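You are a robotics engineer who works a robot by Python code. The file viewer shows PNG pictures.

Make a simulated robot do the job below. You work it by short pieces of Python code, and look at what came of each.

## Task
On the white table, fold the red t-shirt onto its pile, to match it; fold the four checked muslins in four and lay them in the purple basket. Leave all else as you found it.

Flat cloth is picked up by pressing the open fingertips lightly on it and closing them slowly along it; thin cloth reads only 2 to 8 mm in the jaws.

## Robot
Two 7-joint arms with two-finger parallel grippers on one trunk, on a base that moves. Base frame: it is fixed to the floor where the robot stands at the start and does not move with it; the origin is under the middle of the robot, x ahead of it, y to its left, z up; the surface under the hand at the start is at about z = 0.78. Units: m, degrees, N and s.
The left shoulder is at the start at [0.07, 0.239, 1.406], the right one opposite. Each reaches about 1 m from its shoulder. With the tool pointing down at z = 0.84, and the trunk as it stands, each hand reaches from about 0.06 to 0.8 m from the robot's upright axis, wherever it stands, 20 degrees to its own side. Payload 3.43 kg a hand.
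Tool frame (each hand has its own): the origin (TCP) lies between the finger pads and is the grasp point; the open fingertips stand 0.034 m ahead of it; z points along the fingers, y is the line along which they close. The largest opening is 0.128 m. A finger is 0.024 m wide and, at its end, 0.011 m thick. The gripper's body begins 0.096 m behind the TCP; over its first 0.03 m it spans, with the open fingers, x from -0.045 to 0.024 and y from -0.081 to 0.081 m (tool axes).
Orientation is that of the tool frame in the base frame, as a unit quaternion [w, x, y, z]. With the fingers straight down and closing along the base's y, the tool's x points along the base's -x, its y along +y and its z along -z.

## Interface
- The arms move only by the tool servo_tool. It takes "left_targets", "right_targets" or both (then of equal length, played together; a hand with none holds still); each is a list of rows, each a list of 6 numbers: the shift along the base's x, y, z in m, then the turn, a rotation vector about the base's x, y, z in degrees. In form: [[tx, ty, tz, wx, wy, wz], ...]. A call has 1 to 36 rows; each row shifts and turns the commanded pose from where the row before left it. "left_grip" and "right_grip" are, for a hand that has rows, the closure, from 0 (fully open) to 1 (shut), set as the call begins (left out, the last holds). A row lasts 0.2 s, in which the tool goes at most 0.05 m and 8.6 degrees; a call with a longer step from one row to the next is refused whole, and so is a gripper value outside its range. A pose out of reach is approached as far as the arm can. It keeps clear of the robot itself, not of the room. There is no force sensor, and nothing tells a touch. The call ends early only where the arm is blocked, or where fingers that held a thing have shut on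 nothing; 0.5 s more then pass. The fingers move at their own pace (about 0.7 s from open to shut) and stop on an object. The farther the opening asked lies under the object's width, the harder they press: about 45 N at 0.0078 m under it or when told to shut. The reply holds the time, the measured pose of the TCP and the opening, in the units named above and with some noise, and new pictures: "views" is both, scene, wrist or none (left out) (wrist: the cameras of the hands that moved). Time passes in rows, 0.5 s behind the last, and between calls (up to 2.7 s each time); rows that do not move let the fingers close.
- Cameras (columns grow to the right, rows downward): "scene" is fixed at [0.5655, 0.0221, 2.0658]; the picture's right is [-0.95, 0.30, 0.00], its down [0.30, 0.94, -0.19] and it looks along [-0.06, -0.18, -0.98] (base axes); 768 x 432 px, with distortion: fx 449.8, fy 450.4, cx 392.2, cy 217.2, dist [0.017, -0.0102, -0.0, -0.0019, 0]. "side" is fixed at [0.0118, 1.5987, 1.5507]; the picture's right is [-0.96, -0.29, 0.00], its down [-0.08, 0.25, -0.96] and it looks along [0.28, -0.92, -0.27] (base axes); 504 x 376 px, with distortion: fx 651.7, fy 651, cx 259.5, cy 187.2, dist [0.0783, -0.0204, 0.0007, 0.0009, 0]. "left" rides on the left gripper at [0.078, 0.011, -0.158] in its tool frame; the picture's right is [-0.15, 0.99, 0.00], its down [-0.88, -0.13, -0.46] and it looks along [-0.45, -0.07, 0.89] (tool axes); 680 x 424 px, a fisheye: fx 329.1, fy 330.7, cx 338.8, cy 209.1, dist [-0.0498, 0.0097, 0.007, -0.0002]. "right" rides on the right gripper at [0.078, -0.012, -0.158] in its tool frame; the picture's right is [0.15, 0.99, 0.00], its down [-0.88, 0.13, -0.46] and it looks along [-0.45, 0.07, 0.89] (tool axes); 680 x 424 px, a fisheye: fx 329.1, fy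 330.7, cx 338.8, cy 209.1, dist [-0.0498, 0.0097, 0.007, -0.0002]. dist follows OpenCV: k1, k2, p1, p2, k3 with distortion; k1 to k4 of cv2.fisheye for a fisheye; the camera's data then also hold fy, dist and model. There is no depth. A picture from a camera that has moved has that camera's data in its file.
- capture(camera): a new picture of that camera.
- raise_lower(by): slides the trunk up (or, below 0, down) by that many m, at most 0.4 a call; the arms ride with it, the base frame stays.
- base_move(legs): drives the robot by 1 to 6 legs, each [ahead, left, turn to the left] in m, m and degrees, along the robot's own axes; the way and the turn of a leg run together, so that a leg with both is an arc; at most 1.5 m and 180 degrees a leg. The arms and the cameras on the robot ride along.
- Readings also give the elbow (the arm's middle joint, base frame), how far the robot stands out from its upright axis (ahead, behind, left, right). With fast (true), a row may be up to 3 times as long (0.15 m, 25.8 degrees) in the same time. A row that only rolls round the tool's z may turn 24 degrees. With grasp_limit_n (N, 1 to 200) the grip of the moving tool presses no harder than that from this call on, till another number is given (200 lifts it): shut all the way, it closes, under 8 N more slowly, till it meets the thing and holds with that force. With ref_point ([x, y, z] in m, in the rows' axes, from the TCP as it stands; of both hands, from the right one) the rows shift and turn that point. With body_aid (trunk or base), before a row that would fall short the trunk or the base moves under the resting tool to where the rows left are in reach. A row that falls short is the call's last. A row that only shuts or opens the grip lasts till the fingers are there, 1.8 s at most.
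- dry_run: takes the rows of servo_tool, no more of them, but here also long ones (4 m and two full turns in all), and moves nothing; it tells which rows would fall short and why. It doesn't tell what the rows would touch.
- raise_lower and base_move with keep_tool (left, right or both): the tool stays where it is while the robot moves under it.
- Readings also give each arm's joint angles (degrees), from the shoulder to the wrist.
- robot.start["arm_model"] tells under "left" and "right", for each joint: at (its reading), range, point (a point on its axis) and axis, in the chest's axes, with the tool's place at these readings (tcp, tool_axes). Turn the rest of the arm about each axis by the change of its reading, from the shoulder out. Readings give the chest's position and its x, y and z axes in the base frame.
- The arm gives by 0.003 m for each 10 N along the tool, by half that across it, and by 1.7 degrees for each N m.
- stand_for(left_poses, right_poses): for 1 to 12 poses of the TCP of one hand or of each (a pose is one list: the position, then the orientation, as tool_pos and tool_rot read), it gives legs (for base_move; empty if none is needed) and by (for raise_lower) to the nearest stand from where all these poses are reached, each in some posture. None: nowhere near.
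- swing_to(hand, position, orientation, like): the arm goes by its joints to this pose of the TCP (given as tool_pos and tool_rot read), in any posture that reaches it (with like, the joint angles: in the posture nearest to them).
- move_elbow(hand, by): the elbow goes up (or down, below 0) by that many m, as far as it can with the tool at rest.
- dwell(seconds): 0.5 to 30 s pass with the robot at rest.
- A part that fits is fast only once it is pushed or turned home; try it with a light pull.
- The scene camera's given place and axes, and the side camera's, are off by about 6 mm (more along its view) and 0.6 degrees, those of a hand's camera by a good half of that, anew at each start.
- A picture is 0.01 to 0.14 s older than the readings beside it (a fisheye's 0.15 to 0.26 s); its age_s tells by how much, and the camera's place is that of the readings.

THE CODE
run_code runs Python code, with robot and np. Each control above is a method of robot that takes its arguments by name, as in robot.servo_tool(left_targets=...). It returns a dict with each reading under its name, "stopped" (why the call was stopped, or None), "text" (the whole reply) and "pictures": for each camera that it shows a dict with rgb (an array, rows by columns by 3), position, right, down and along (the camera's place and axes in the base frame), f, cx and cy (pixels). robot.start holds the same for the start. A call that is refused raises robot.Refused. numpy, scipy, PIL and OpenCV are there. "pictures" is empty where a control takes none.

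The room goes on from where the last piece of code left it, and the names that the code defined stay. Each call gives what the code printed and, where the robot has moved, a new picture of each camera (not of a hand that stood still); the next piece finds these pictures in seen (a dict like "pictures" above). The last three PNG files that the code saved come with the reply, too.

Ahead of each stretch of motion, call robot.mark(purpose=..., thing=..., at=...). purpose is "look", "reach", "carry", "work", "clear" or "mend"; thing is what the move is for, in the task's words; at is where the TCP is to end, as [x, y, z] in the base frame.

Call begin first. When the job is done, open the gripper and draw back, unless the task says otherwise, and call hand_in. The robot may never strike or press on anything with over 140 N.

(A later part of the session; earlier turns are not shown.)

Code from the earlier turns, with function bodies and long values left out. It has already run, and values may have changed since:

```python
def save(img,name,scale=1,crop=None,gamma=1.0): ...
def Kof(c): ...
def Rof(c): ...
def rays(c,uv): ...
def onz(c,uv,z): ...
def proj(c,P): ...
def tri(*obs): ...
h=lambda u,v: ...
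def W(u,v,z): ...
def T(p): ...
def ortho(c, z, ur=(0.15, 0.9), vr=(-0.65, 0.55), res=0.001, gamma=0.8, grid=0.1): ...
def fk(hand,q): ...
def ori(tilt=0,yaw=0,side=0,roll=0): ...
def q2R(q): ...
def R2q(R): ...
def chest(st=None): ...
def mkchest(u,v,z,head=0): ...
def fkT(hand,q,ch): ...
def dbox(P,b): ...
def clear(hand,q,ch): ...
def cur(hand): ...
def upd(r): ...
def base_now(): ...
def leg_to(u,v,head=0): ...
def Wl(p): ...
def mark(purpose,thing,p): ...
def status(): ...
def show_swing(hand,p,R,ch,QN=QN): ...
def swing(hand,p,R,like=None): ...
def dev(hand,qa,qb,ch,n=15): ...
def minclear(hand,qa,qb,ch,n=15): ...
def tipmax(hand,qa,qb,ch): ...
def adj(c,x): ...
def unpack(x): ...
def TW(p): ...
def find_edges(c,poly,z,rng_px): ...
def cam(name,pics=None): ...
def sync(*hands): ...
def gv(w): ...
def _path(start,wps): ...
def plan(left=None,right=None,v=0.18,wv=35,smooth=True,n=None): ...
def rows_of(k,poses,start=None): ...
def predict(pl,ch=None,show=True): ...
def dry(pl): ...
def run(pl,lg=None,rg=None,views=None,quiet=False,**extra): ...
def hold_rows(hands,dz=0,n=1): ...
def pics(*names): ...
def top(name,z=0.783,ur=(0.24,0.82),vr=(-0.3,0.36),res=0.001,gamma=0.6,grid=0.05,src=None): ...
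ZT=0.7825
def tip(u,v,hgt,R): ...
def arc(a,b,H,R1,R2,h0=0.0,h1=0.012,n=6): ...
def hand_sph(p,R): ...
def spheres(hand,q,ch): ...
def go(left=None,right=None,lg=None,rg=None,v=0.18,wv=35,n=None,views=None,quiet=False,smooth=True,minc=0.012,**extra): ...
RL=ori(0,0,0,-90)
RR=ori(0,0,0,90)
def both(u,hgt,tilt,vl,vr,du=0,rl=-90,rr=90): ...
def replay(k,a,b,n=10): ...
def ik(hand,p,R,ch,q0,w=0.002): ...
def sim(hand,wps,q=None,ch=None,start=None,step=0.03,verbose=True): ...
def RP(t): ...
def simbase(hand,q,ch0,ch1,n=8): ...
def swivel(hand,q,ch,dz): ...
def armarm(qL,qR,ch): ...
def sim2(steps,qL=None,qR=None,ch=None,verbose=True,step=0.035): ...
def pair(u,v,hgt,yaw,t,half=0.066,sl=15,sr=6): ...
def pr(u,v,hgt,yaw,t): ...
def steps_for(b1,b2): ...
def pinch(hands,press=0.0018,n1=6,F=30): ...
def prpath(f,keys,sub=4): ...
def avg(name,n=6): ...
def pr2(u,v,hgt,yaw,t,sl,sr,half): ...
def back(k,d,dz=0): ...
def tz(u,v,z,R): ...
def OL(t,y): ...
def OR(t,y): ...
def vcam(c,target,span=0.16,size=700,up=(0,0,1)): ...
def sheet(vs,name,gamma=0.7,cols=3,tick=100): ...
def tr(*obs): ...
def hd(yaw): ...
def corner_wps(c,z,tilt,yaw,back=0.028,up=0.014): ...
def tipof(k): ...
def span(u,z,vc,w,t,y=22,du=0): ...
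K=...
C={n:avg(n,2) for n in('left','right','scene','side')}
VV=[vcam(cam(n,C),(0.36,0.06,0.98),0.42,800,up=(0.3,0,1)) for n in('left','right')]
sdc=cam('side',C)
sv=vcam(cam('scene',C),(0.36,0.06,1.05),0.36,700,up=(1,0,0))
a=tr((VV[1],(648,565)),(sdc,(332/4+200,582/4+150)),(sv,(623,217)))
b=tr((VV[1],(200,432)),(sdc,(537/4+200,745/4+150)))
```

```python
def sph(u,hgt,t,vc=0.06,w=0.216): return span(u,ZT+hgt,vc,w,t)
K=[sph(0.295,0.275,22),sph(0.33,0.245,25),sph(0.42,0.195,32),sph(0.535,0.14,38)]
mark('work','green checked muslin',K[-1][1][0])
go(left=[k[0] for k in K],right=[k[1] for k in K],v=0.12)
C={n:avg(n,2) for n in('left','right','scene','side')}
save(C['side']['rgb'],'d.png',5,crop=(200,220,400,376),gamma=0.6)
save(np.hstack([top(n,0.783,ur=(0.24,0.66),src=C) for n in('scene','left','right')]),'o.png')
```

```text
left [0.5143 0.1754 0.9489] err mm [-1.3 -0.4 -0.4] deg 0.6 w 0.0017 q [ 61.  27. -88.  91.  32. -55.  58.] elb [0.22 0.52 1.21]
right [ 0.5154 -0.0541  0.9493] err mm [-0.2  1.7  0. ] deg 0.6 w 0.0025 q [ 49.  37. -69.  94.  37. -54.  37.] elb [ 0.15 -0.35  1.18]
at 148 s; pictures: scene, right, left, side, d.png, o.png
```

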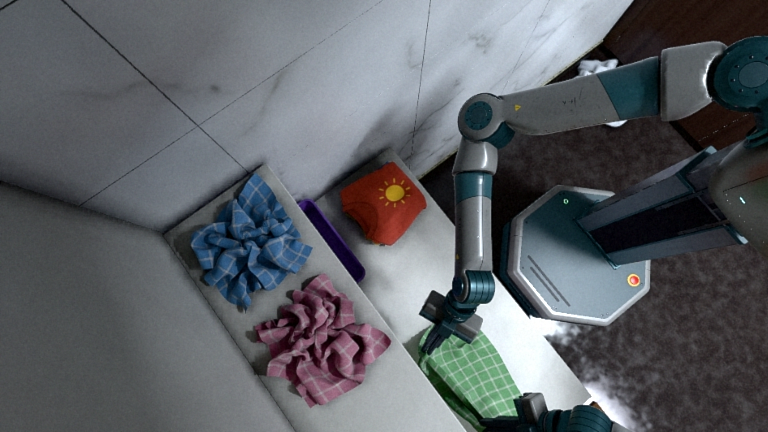

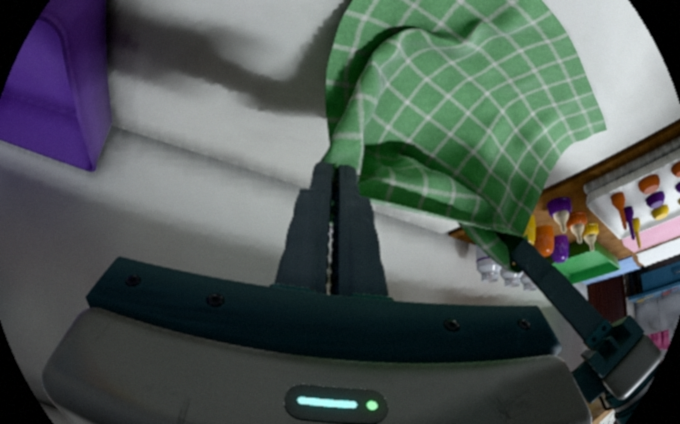

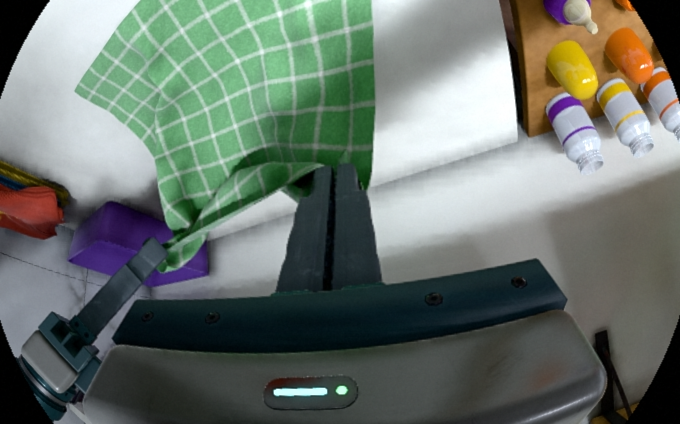

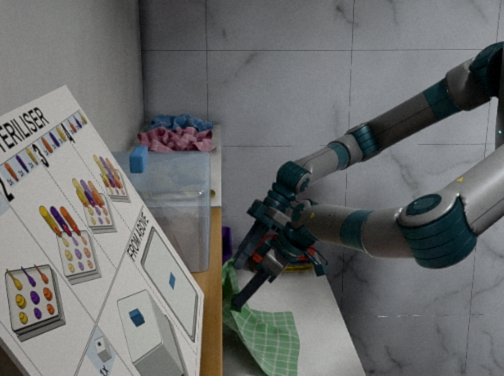

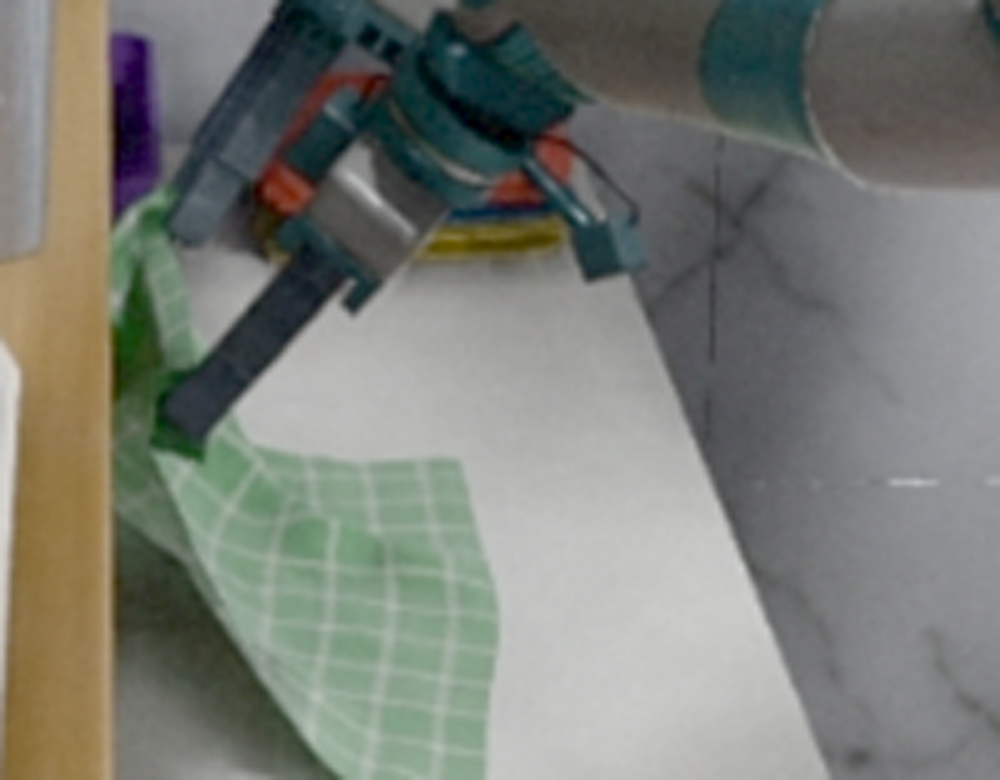

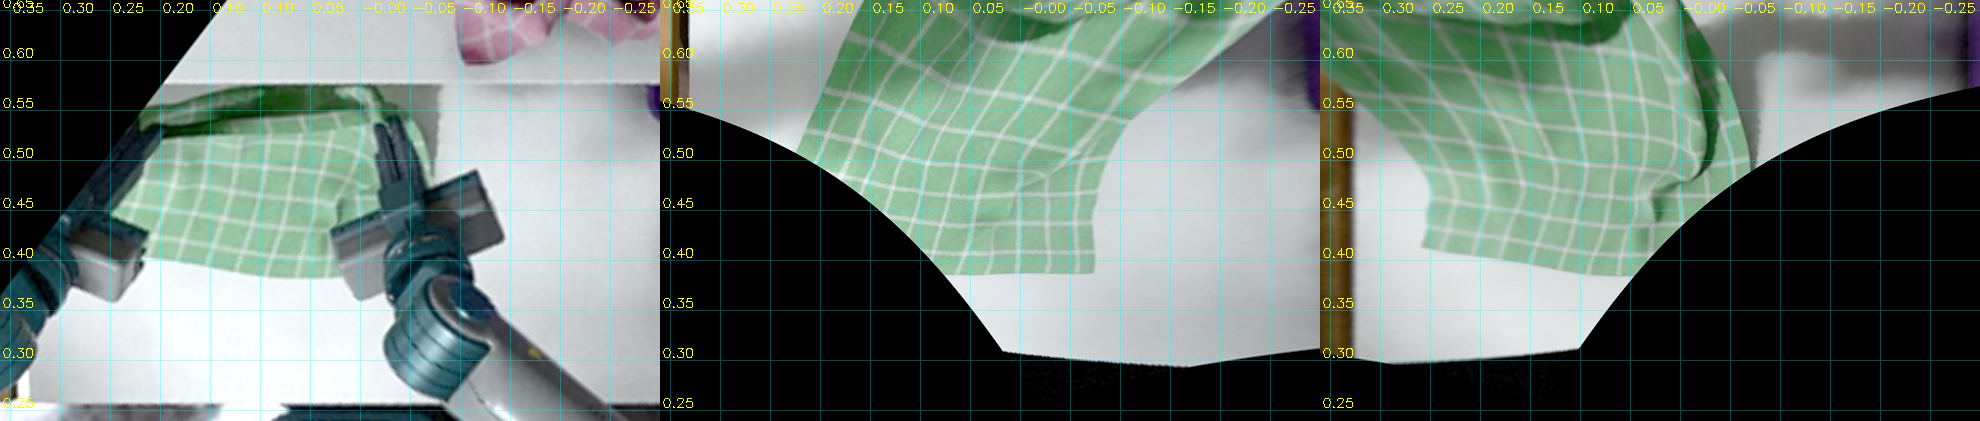

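```python
K=[sph(0.57,0.22,50),sph(0.60,0.292,60),sph(0.58,0.25,58),sph(0.455,0.125,45),sph(0.36,0.035,36),sph(0.318,0.009,33)]
mark('work','green checked muslin',K[-1][1][0])
go(left=[k[0] for k in K],right=[k[1] for k in K],v=0.12)
C={n:avg(n,2) for n in('left','right','scene','side')}
save(C['side']['rgb'],'d.png',5,crop=(200,220,400,376),gamma=0.6)
save(np.hstack([top(n,0.783,ur=(0.24,0.70),src=C) for n in('scene','left','right')]),'o.png')
```

```text
clearance {('left', 'shelf'): 0.029, ('right', 'shelf'): 0.029}
left [0.3007 0.1744 0.8187] err mm [-0.2 -0.5 -1.3] deg 0.1 w 0.0017 q [ 40.  30. -92. 107.   8. -66.  71.] elb [0.12 0.54 1.1 ]
right [ 0.301  -0.0537  0.8195] err mm [ 0.1  1.3 -0.5] deg 0.2 w 0.0025 q [ 24.  43. -70. 111.  12. -56.  51.] elb [ 0.02 -0.39  1.1 ]
at 153 s; pictures: scene, right, left, side, d.png, o.png
```

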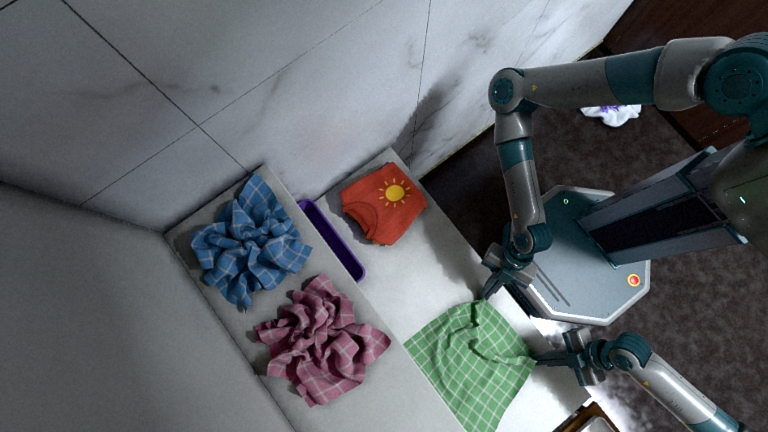

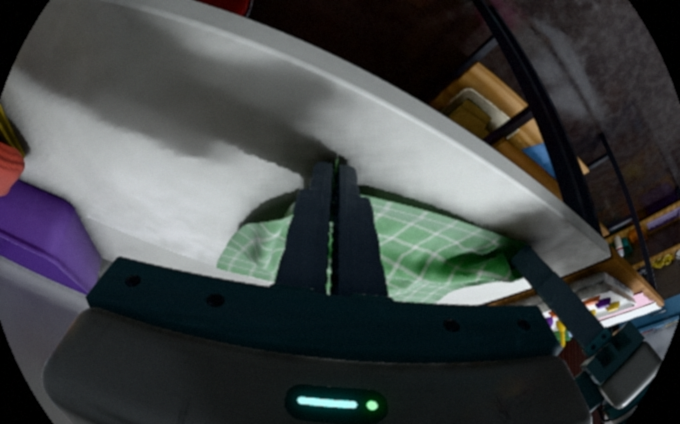

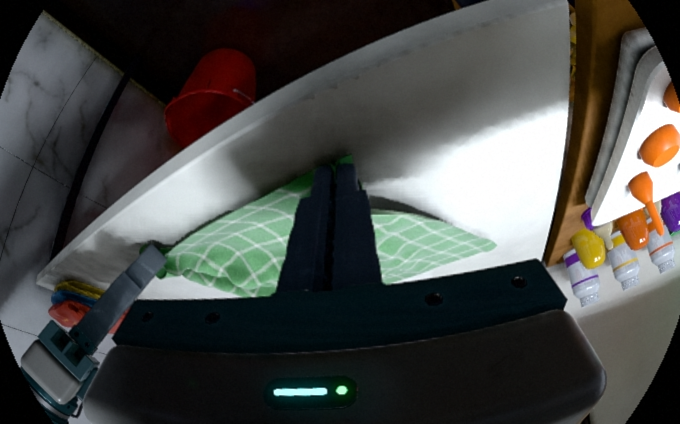

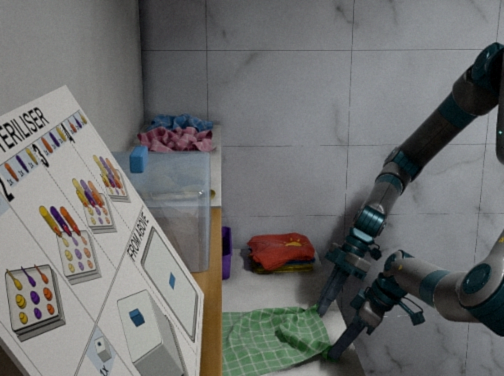

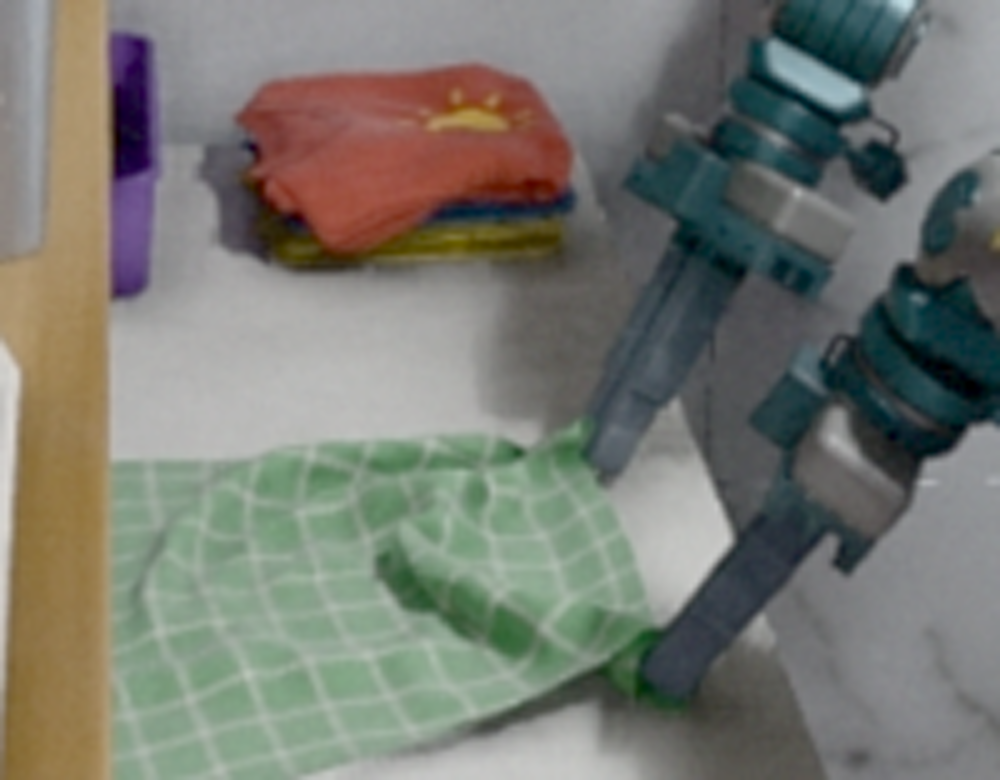

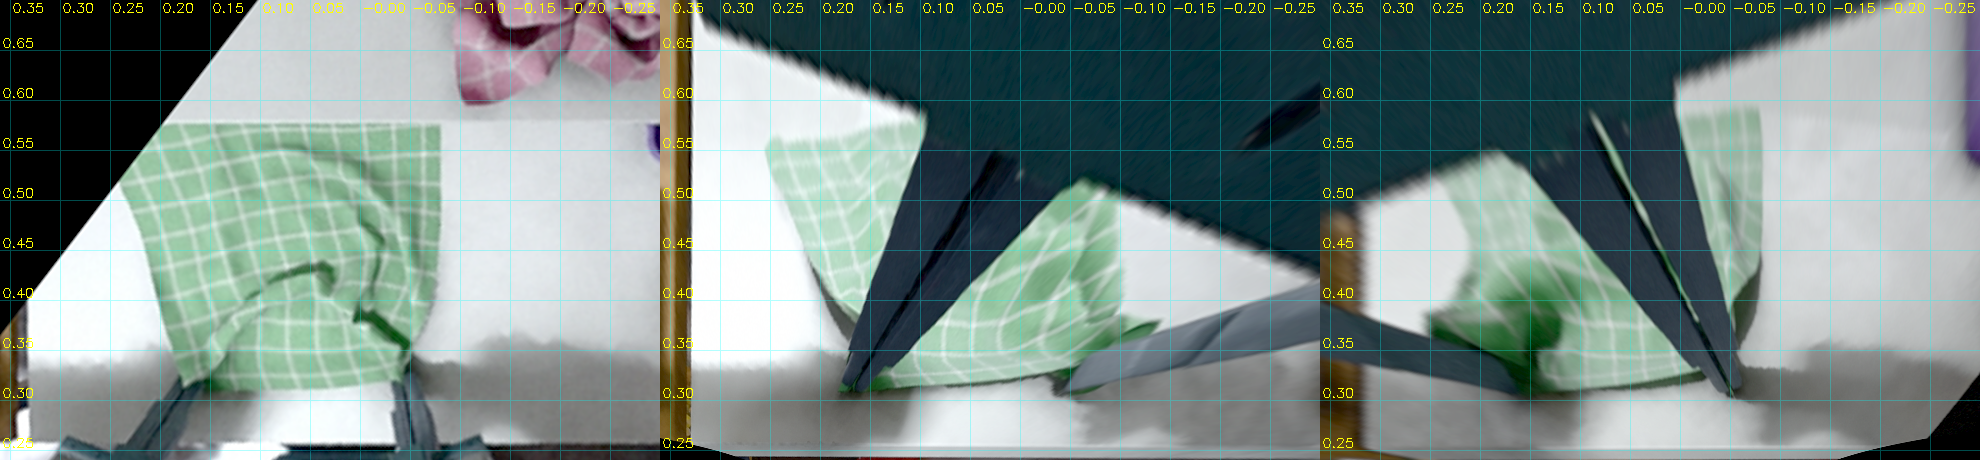

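```python
mark('clear','green checked muslin',[0.29,-0.08,0.87])
run(hold_rows(('left','right'),0.001,2),lg=0.05,rg=0.05,quiet=True)
mark('reach','green checked muslin',[0.42,-0.07,0.91])
go(left=[sph(0.295,0.04,30,w=0.24)[0],tip(0.34,0.21,0.09,ori(15,0,0,-55)),tip(0.41,0.21,0.10,RL)],right=[sph(0.295,0.04,30,w=0.24)[1],tip(0.34,-0.075,0.09,ori(15,0,0,55)),tip(0.42,-0.07,0.10,RR)],v=0.16,wv=45)
C={n:avg(n,2) for n in('left','right','scene','side')}
save(C['side']['rgb'],'d.png',5,crop=(200,220,400,376),gamma=0.6)
save(np.hstack([top(n,0.783,ur=(0.24,0.70),src=C) for n in('scene','left','right')]),'o.png')
```

```text
left [0.4103 0.2092 0.9161] err mm [ 0.3 -0.8 -0.4] deg 0.2 w 0.0505 q [  72.   22. -101.   86.   74.  -72.  -22.] elb [0.26 0.49 1.27]
right [ 0.4195 -0.0699  0.9167] err mm [-0.5  0.1  0.2] deg 0.3 w 0.0503 q [ 62.  33. -84.  87.  66. -79. -35.] elb [ 0.2  -0.32  1.23]
at 158 s; pictures: scene, right, left, side, d.png, o.png
```

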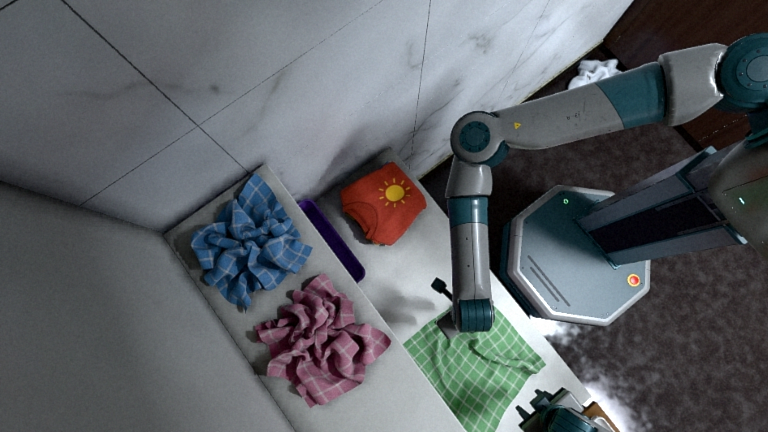

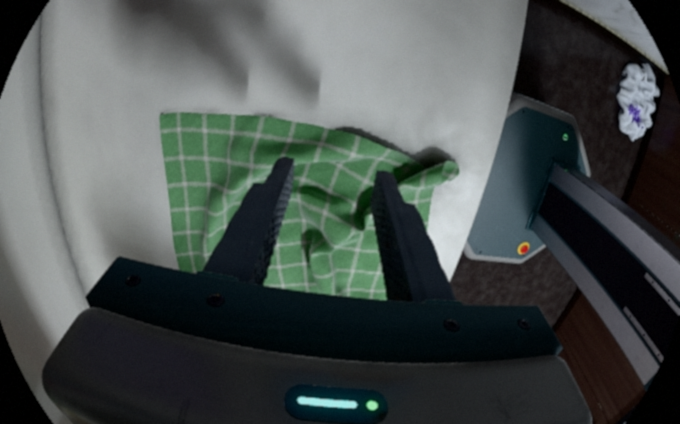

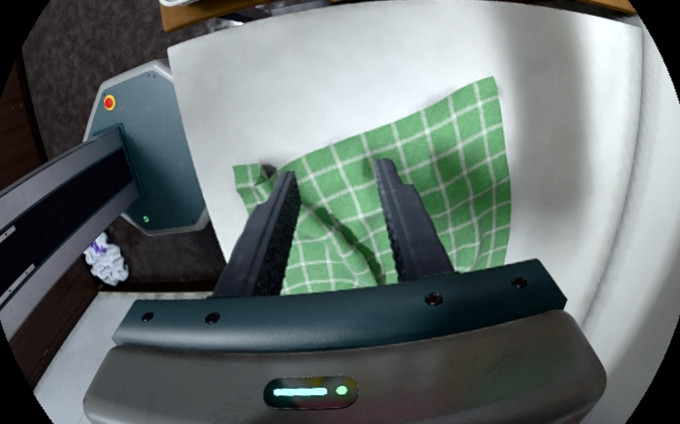

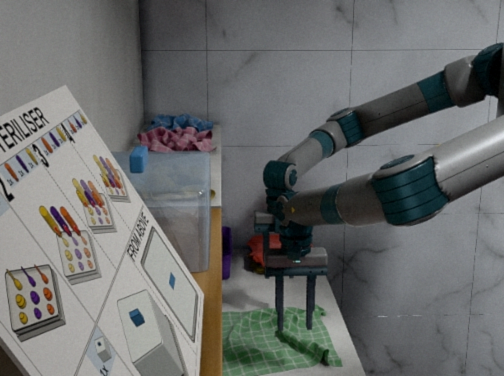

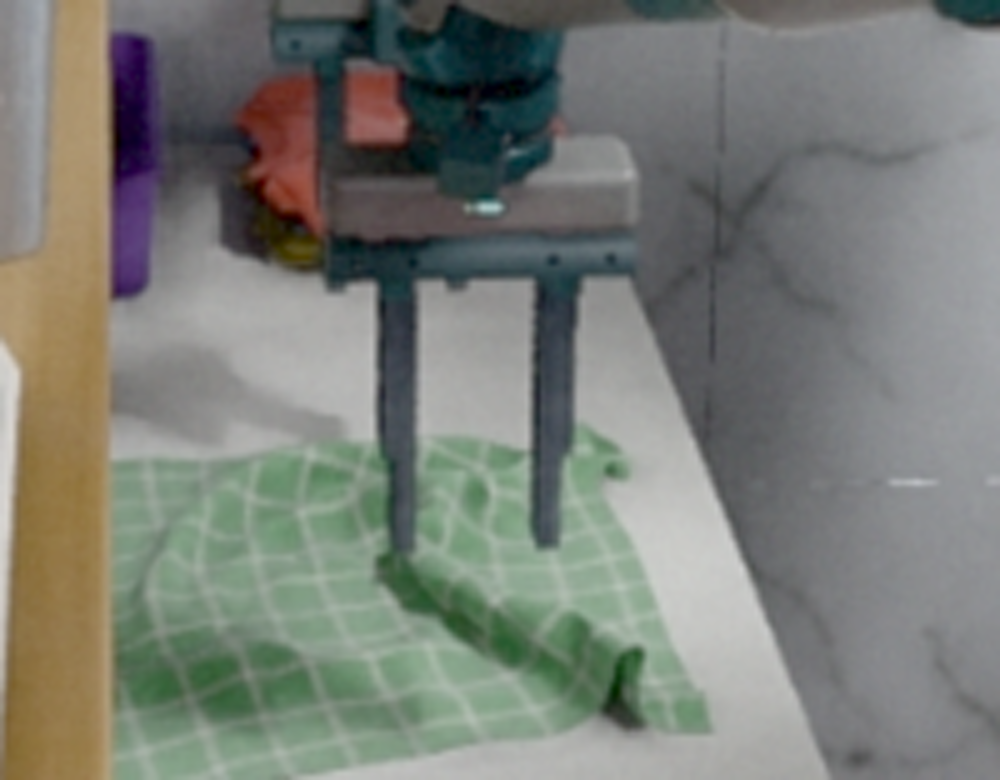

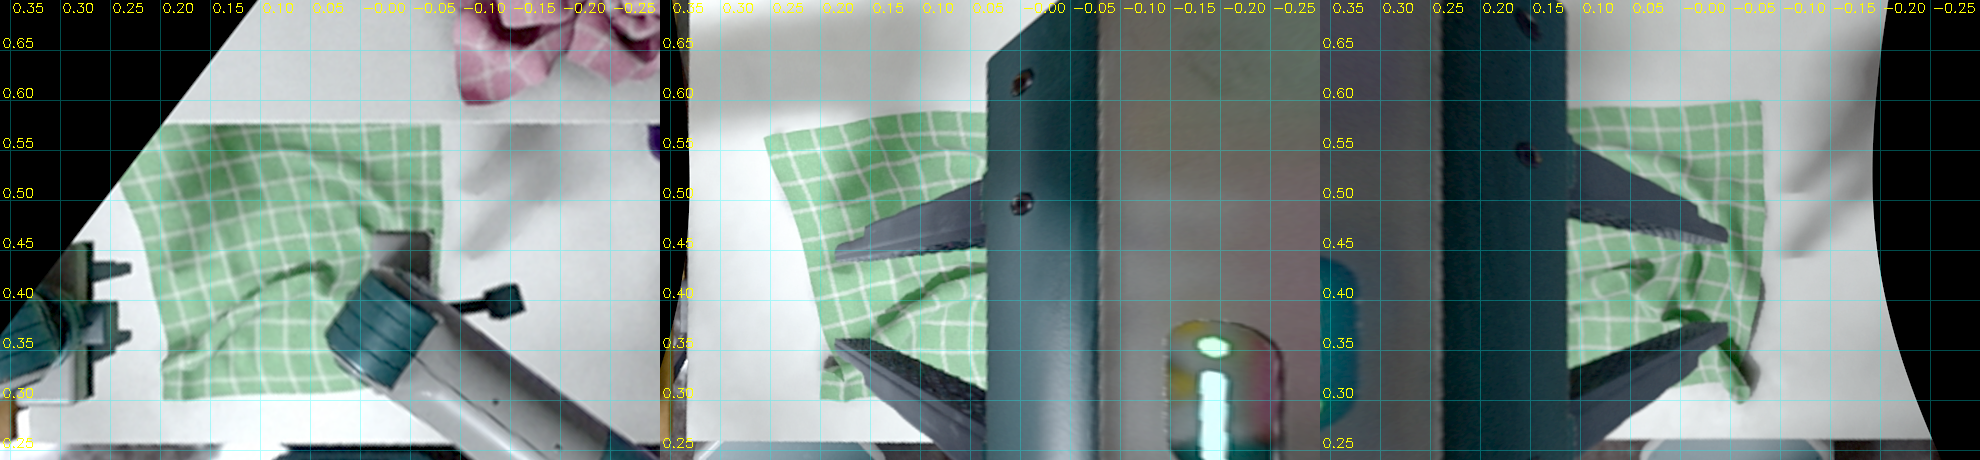

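```python
kw=dict(ur=(0.27,0.63),res=0.0004,gamma=0.8,src=C)
save(np.hstack([top('left',0.784,vr=(0.02,0.29),**kw),top('scene',0.784,vr=(-0.11,0.27),**kw),top('right',0.784,vr=(-0.11,0.12),**kw)]),'o.png')
```

```text
at 158 s; pictures: none, as the robot has not moved
```

View /workdir/runs/start0/o.png

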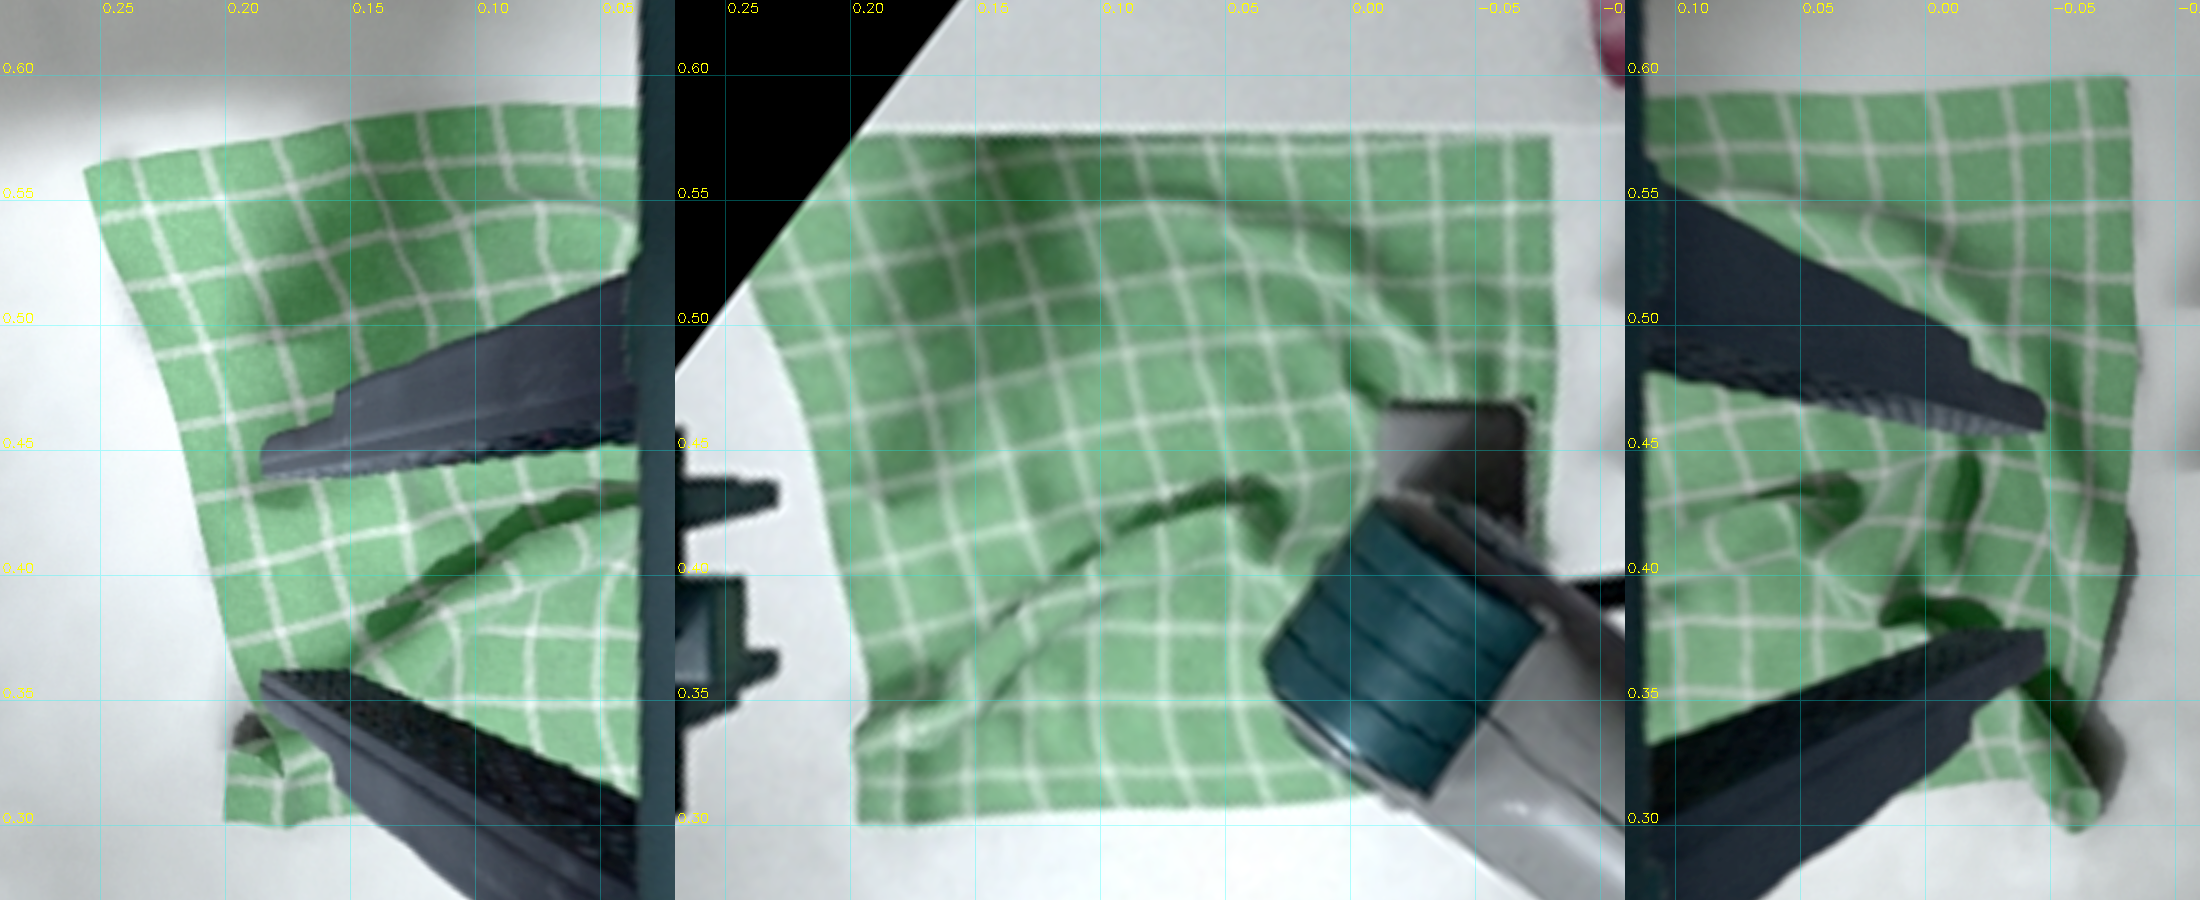

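```python
ZM=-0.0008   # muslin on the table, relative to ZT
def press_at(L=None,R=None,w=0.045,depth=0.0022,hover=0.018,pre=None):
    kw={}
    for k,a in(('left',L),('right',R)):
        if a is None: continue
        u,v,Rm=a[:3]; hh=a[3] if len(a)>3 else ZM
        kw[k]=[tip(u,v,hh+hover,Rm),tip(u,v,hh-depth,Rm)]; kw[k[0]+'g']=w
    return go(**kw,v=[0.15,0.045],wv=40)
mark('reach','green checked muslin',[0.431,-0.067,0.814])
press_at((0.405,0.189,ori(0,0,0,-77)),(0.431,-0.066,ori(0,0,0,90)))
mark('work','green checked muslin',[0.431,-0.067,0.815])
pinch(('left','right'))
```

```text
left [0.4051 0.1881 0.8153] err mm [ 0.1 -0.9  1.8] deg 0.3 w 0.0454 q [  63.   16. -102.   72.   69.  -65.  -12.] elb [0.24 0.44 1.21]
right [ 0.4304 -0.066   0.8153] err mm [-0.6  0.   1.8] deg 0.4 w 0.0452 q [ 55.  26. -85.  72.  63. -70. -42.] elb [ 0.2  -0.28  1.18]
mid [0.0104, 0.0099]
left [0.4055 0.1873 0.8153] err mm [ 0.5 -1.7  0.8] deg 0.2 w 0.0091 q [  63.   16. -102.   72.   69.  -65.  -13.] elb [0.24 0.44 1.21]
right [ 0.4302 -0.0651  0.8153] err mm [-0.8  0.9  0.8] deg 0.2 w 0.0087 q [ 55.  26. -85.  72.  63. -70. -42.] elb [ 0.2  -0.28  1.18]
at 164 s; pictures: scene, right, left, side
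```

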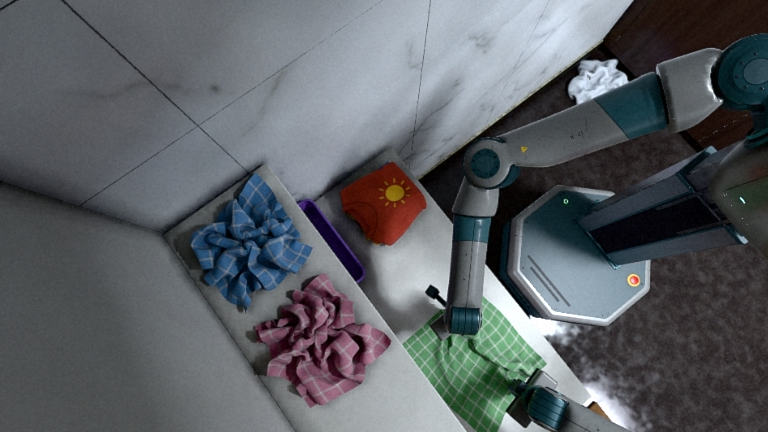

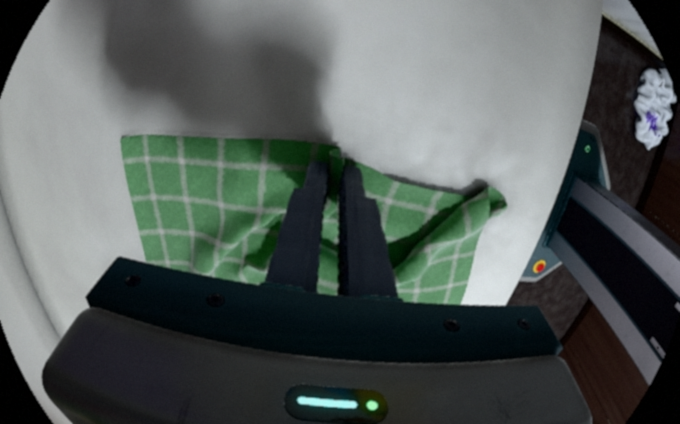

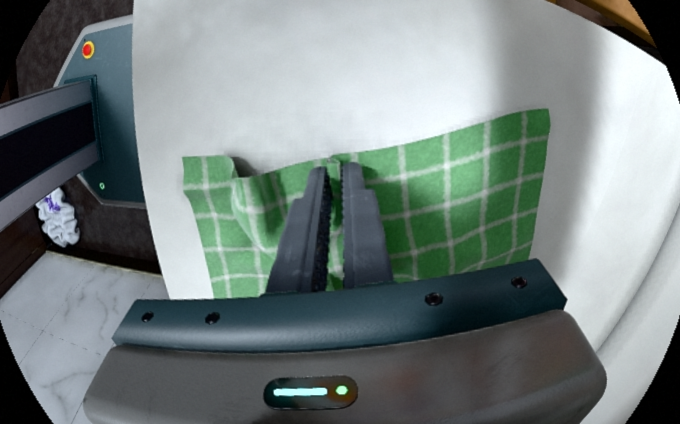

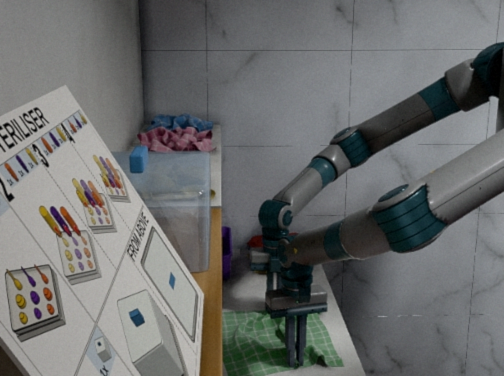

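```python
run(hold_rows(('left','right'),0.0005,2),lg=0,rg=0,grasp_limit_n=200)
C={n:avg(n,2) for n in('left','right')}
save(np.hstack([C['left']['rgb'][120:240,270:400],C['right']['rgb'][120:240,270:400]]),'l.png',6,gamma=0.6)
```

```text
left [0.4055 0.1874 0.8156] err mm [ 0.5 -1.6  0.6] deg 0.3 w 0.0072 q [  63.   16. -102.   72.   69.  -65.  -13.] elb [0.24 0.45 1.21]
right [ 0.4302 -0.0651  0.8153] err mm [-0.8  0.9  0.3] deg 0.2 w 0.0087 q [ 55.  26. -85.  72.  63. -70. -42.] elb [ 0.2  -0.28  1.18]
at 165 s; pictures: scene, side, l.png
```

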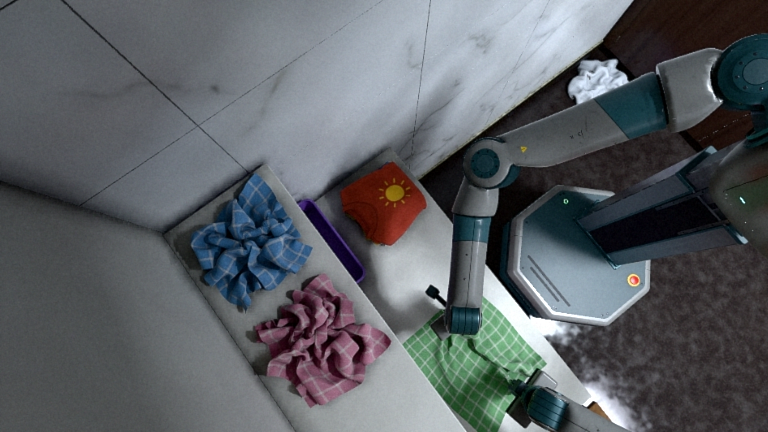

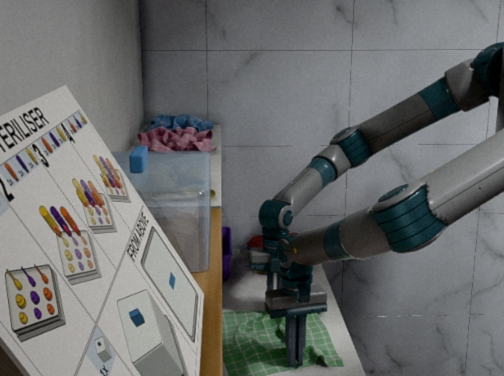

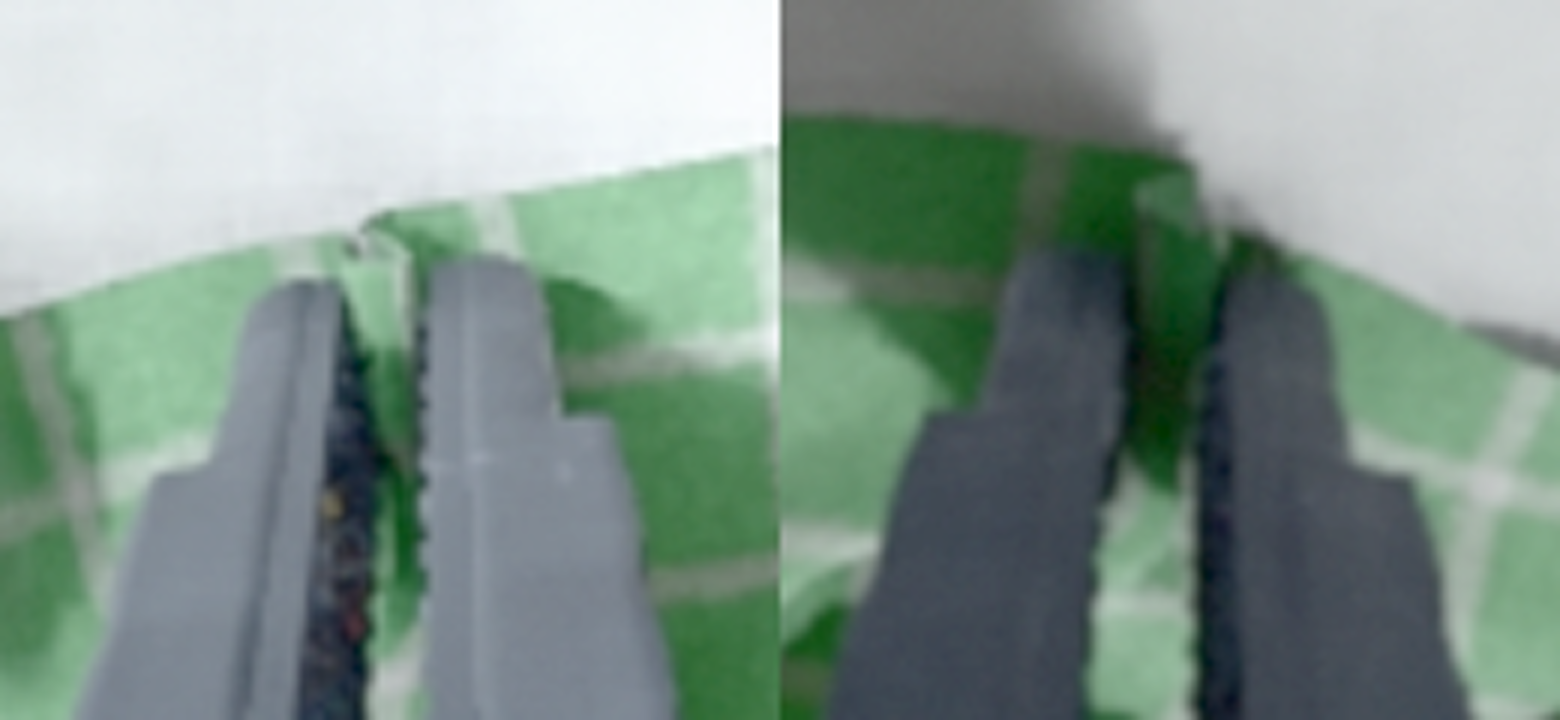

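```python
def crest(u,hgt,t,vc,w): return tip(u,vc+w/2,hgt,ori(t,0,0,-90)),tip(u,vc-w/2,hgt,ori(t,0,0,90))
K=[(tip(0.415,0.192,0.05,ori(3,0,0,-82)),tip(0.435,-0.072,0.05,ori(3,0,0,90))),crest(0.455,0.125,12,0.06,0.28),crest(0.485,0.185,25,0.06,0.292)]
mark('work','green checked muslin',K[-1][1][0])
go(left=[k[0] for k in K],right=[k[1] for k in K],v=0.11)
C={n:avg(n,2) for n in('left','right','scene','side')}
save(C['side']['rgb'],'d.png',5,crop=(200,220,400,376),gamma=0.6)
```

```text
left [0.471  0.2047 0.9971] err mm [ 0.3 -1.3 -1.2] deg 0.2 w 0.0021 q [  78.   25. -103.   99.   50.  -70.   -4.] elb [0.26 0.51 1.31]
right [ 0.4705 -0.086   0.9979] err mm [-0.1 -0.  -0.4] deg 0.3 w 0.0089 q [ 64.  40. -82. 103.  45. -75. -23.] elb [ 0.18 -0.37  1.25]
at 168 s; pictures: scene, right, left, side, d.png
```

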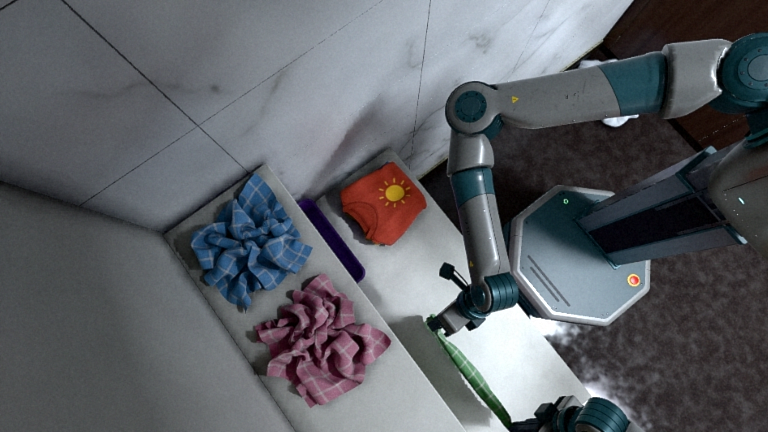

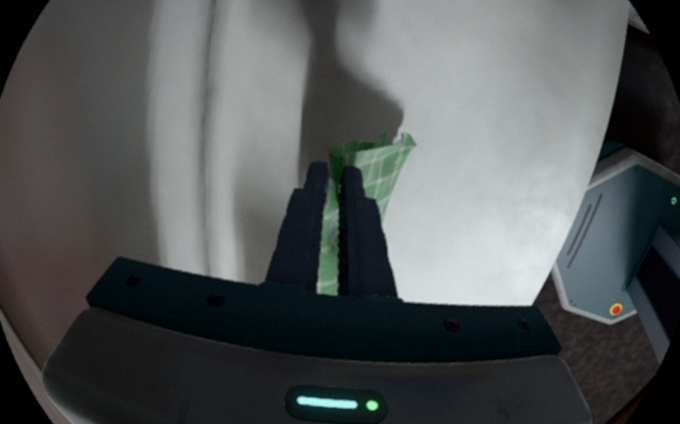

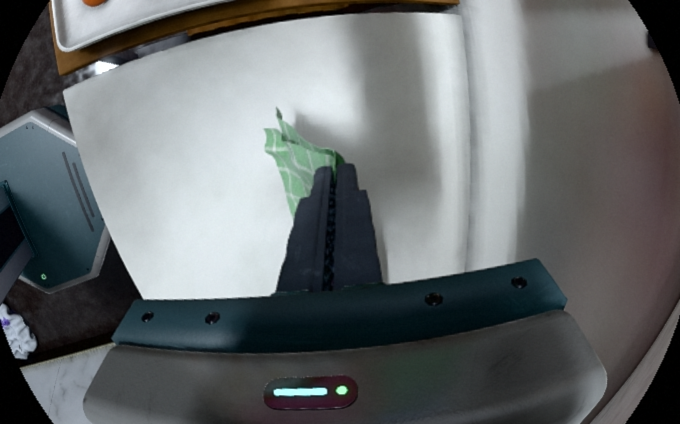

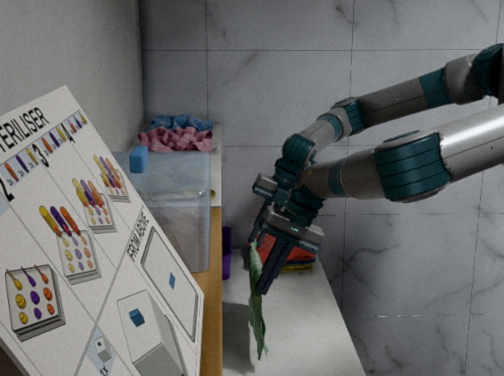

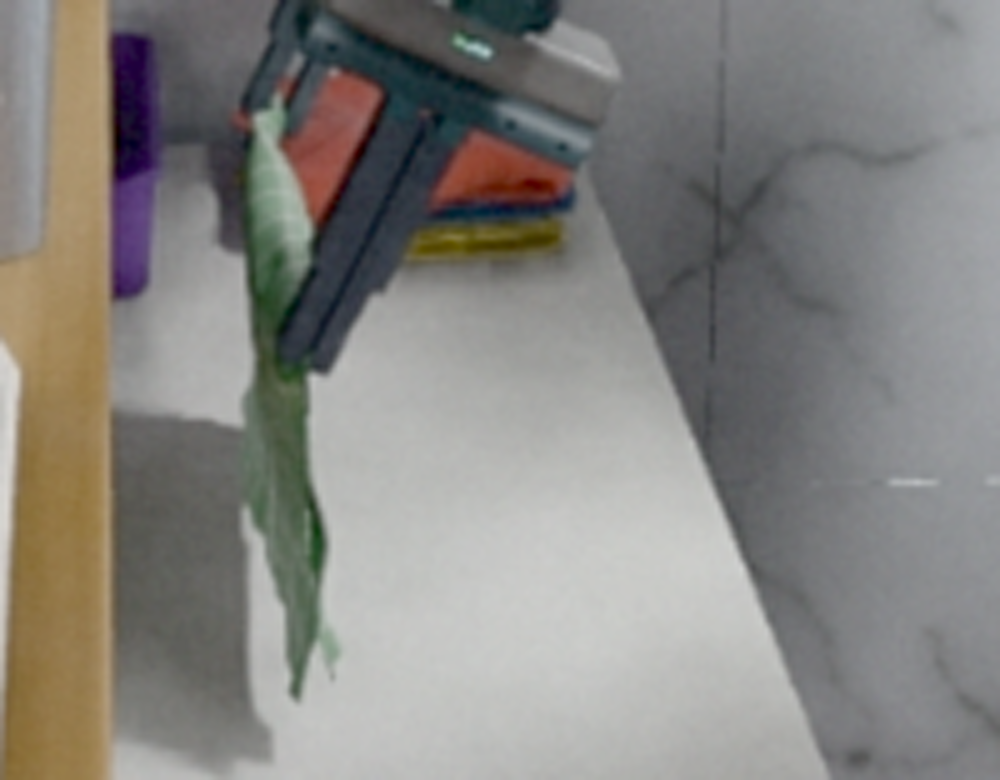

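```python
K=[crest(u_,h_,t_,0.06,0.297) for u_,h_,t_ in((0.485,0.152,32),(0.455,0.128,38),(0.395,0.078,42),(0.345,0.028,44),(0.326,0.012,44))]
mark('work','green checked muslin',K[-1][1][0])
go(left=[k[0] for k in K],right=[k[1] for k in K],v=0.11)
C={n:avg(n,2) for n in('scene','side')}
save(C['side']['rgb'],'d.png',5,crop=(200,220,400,376),gamma=0.6)
save(top('scene',0.786,ur=(0.24,0.58),vr=(-0.16,0.3),res=0.0005,gamma=0.8,src=C),'o.png')
```

```text
left [0.3029 0.2072 0.8182] err mm [ 0.5 -1.3 -0.8] deg 0.1 w 0.0021 q [  52.   24. -116.  106.   -3.  -82.   24.] elb [0.18 0.51 1.14]
right [ 0.3017 -0.0885  0.8185] err mm [-0.7 -0.  -0.5] deg 0.2 w 0.0087 q [ 33.  43. -91. 111. -12. -68.   5.] elb [ 0.05 -0.39  1.12]
at 172 s; pictures: scene, right, left, side, d.png, o.png
```

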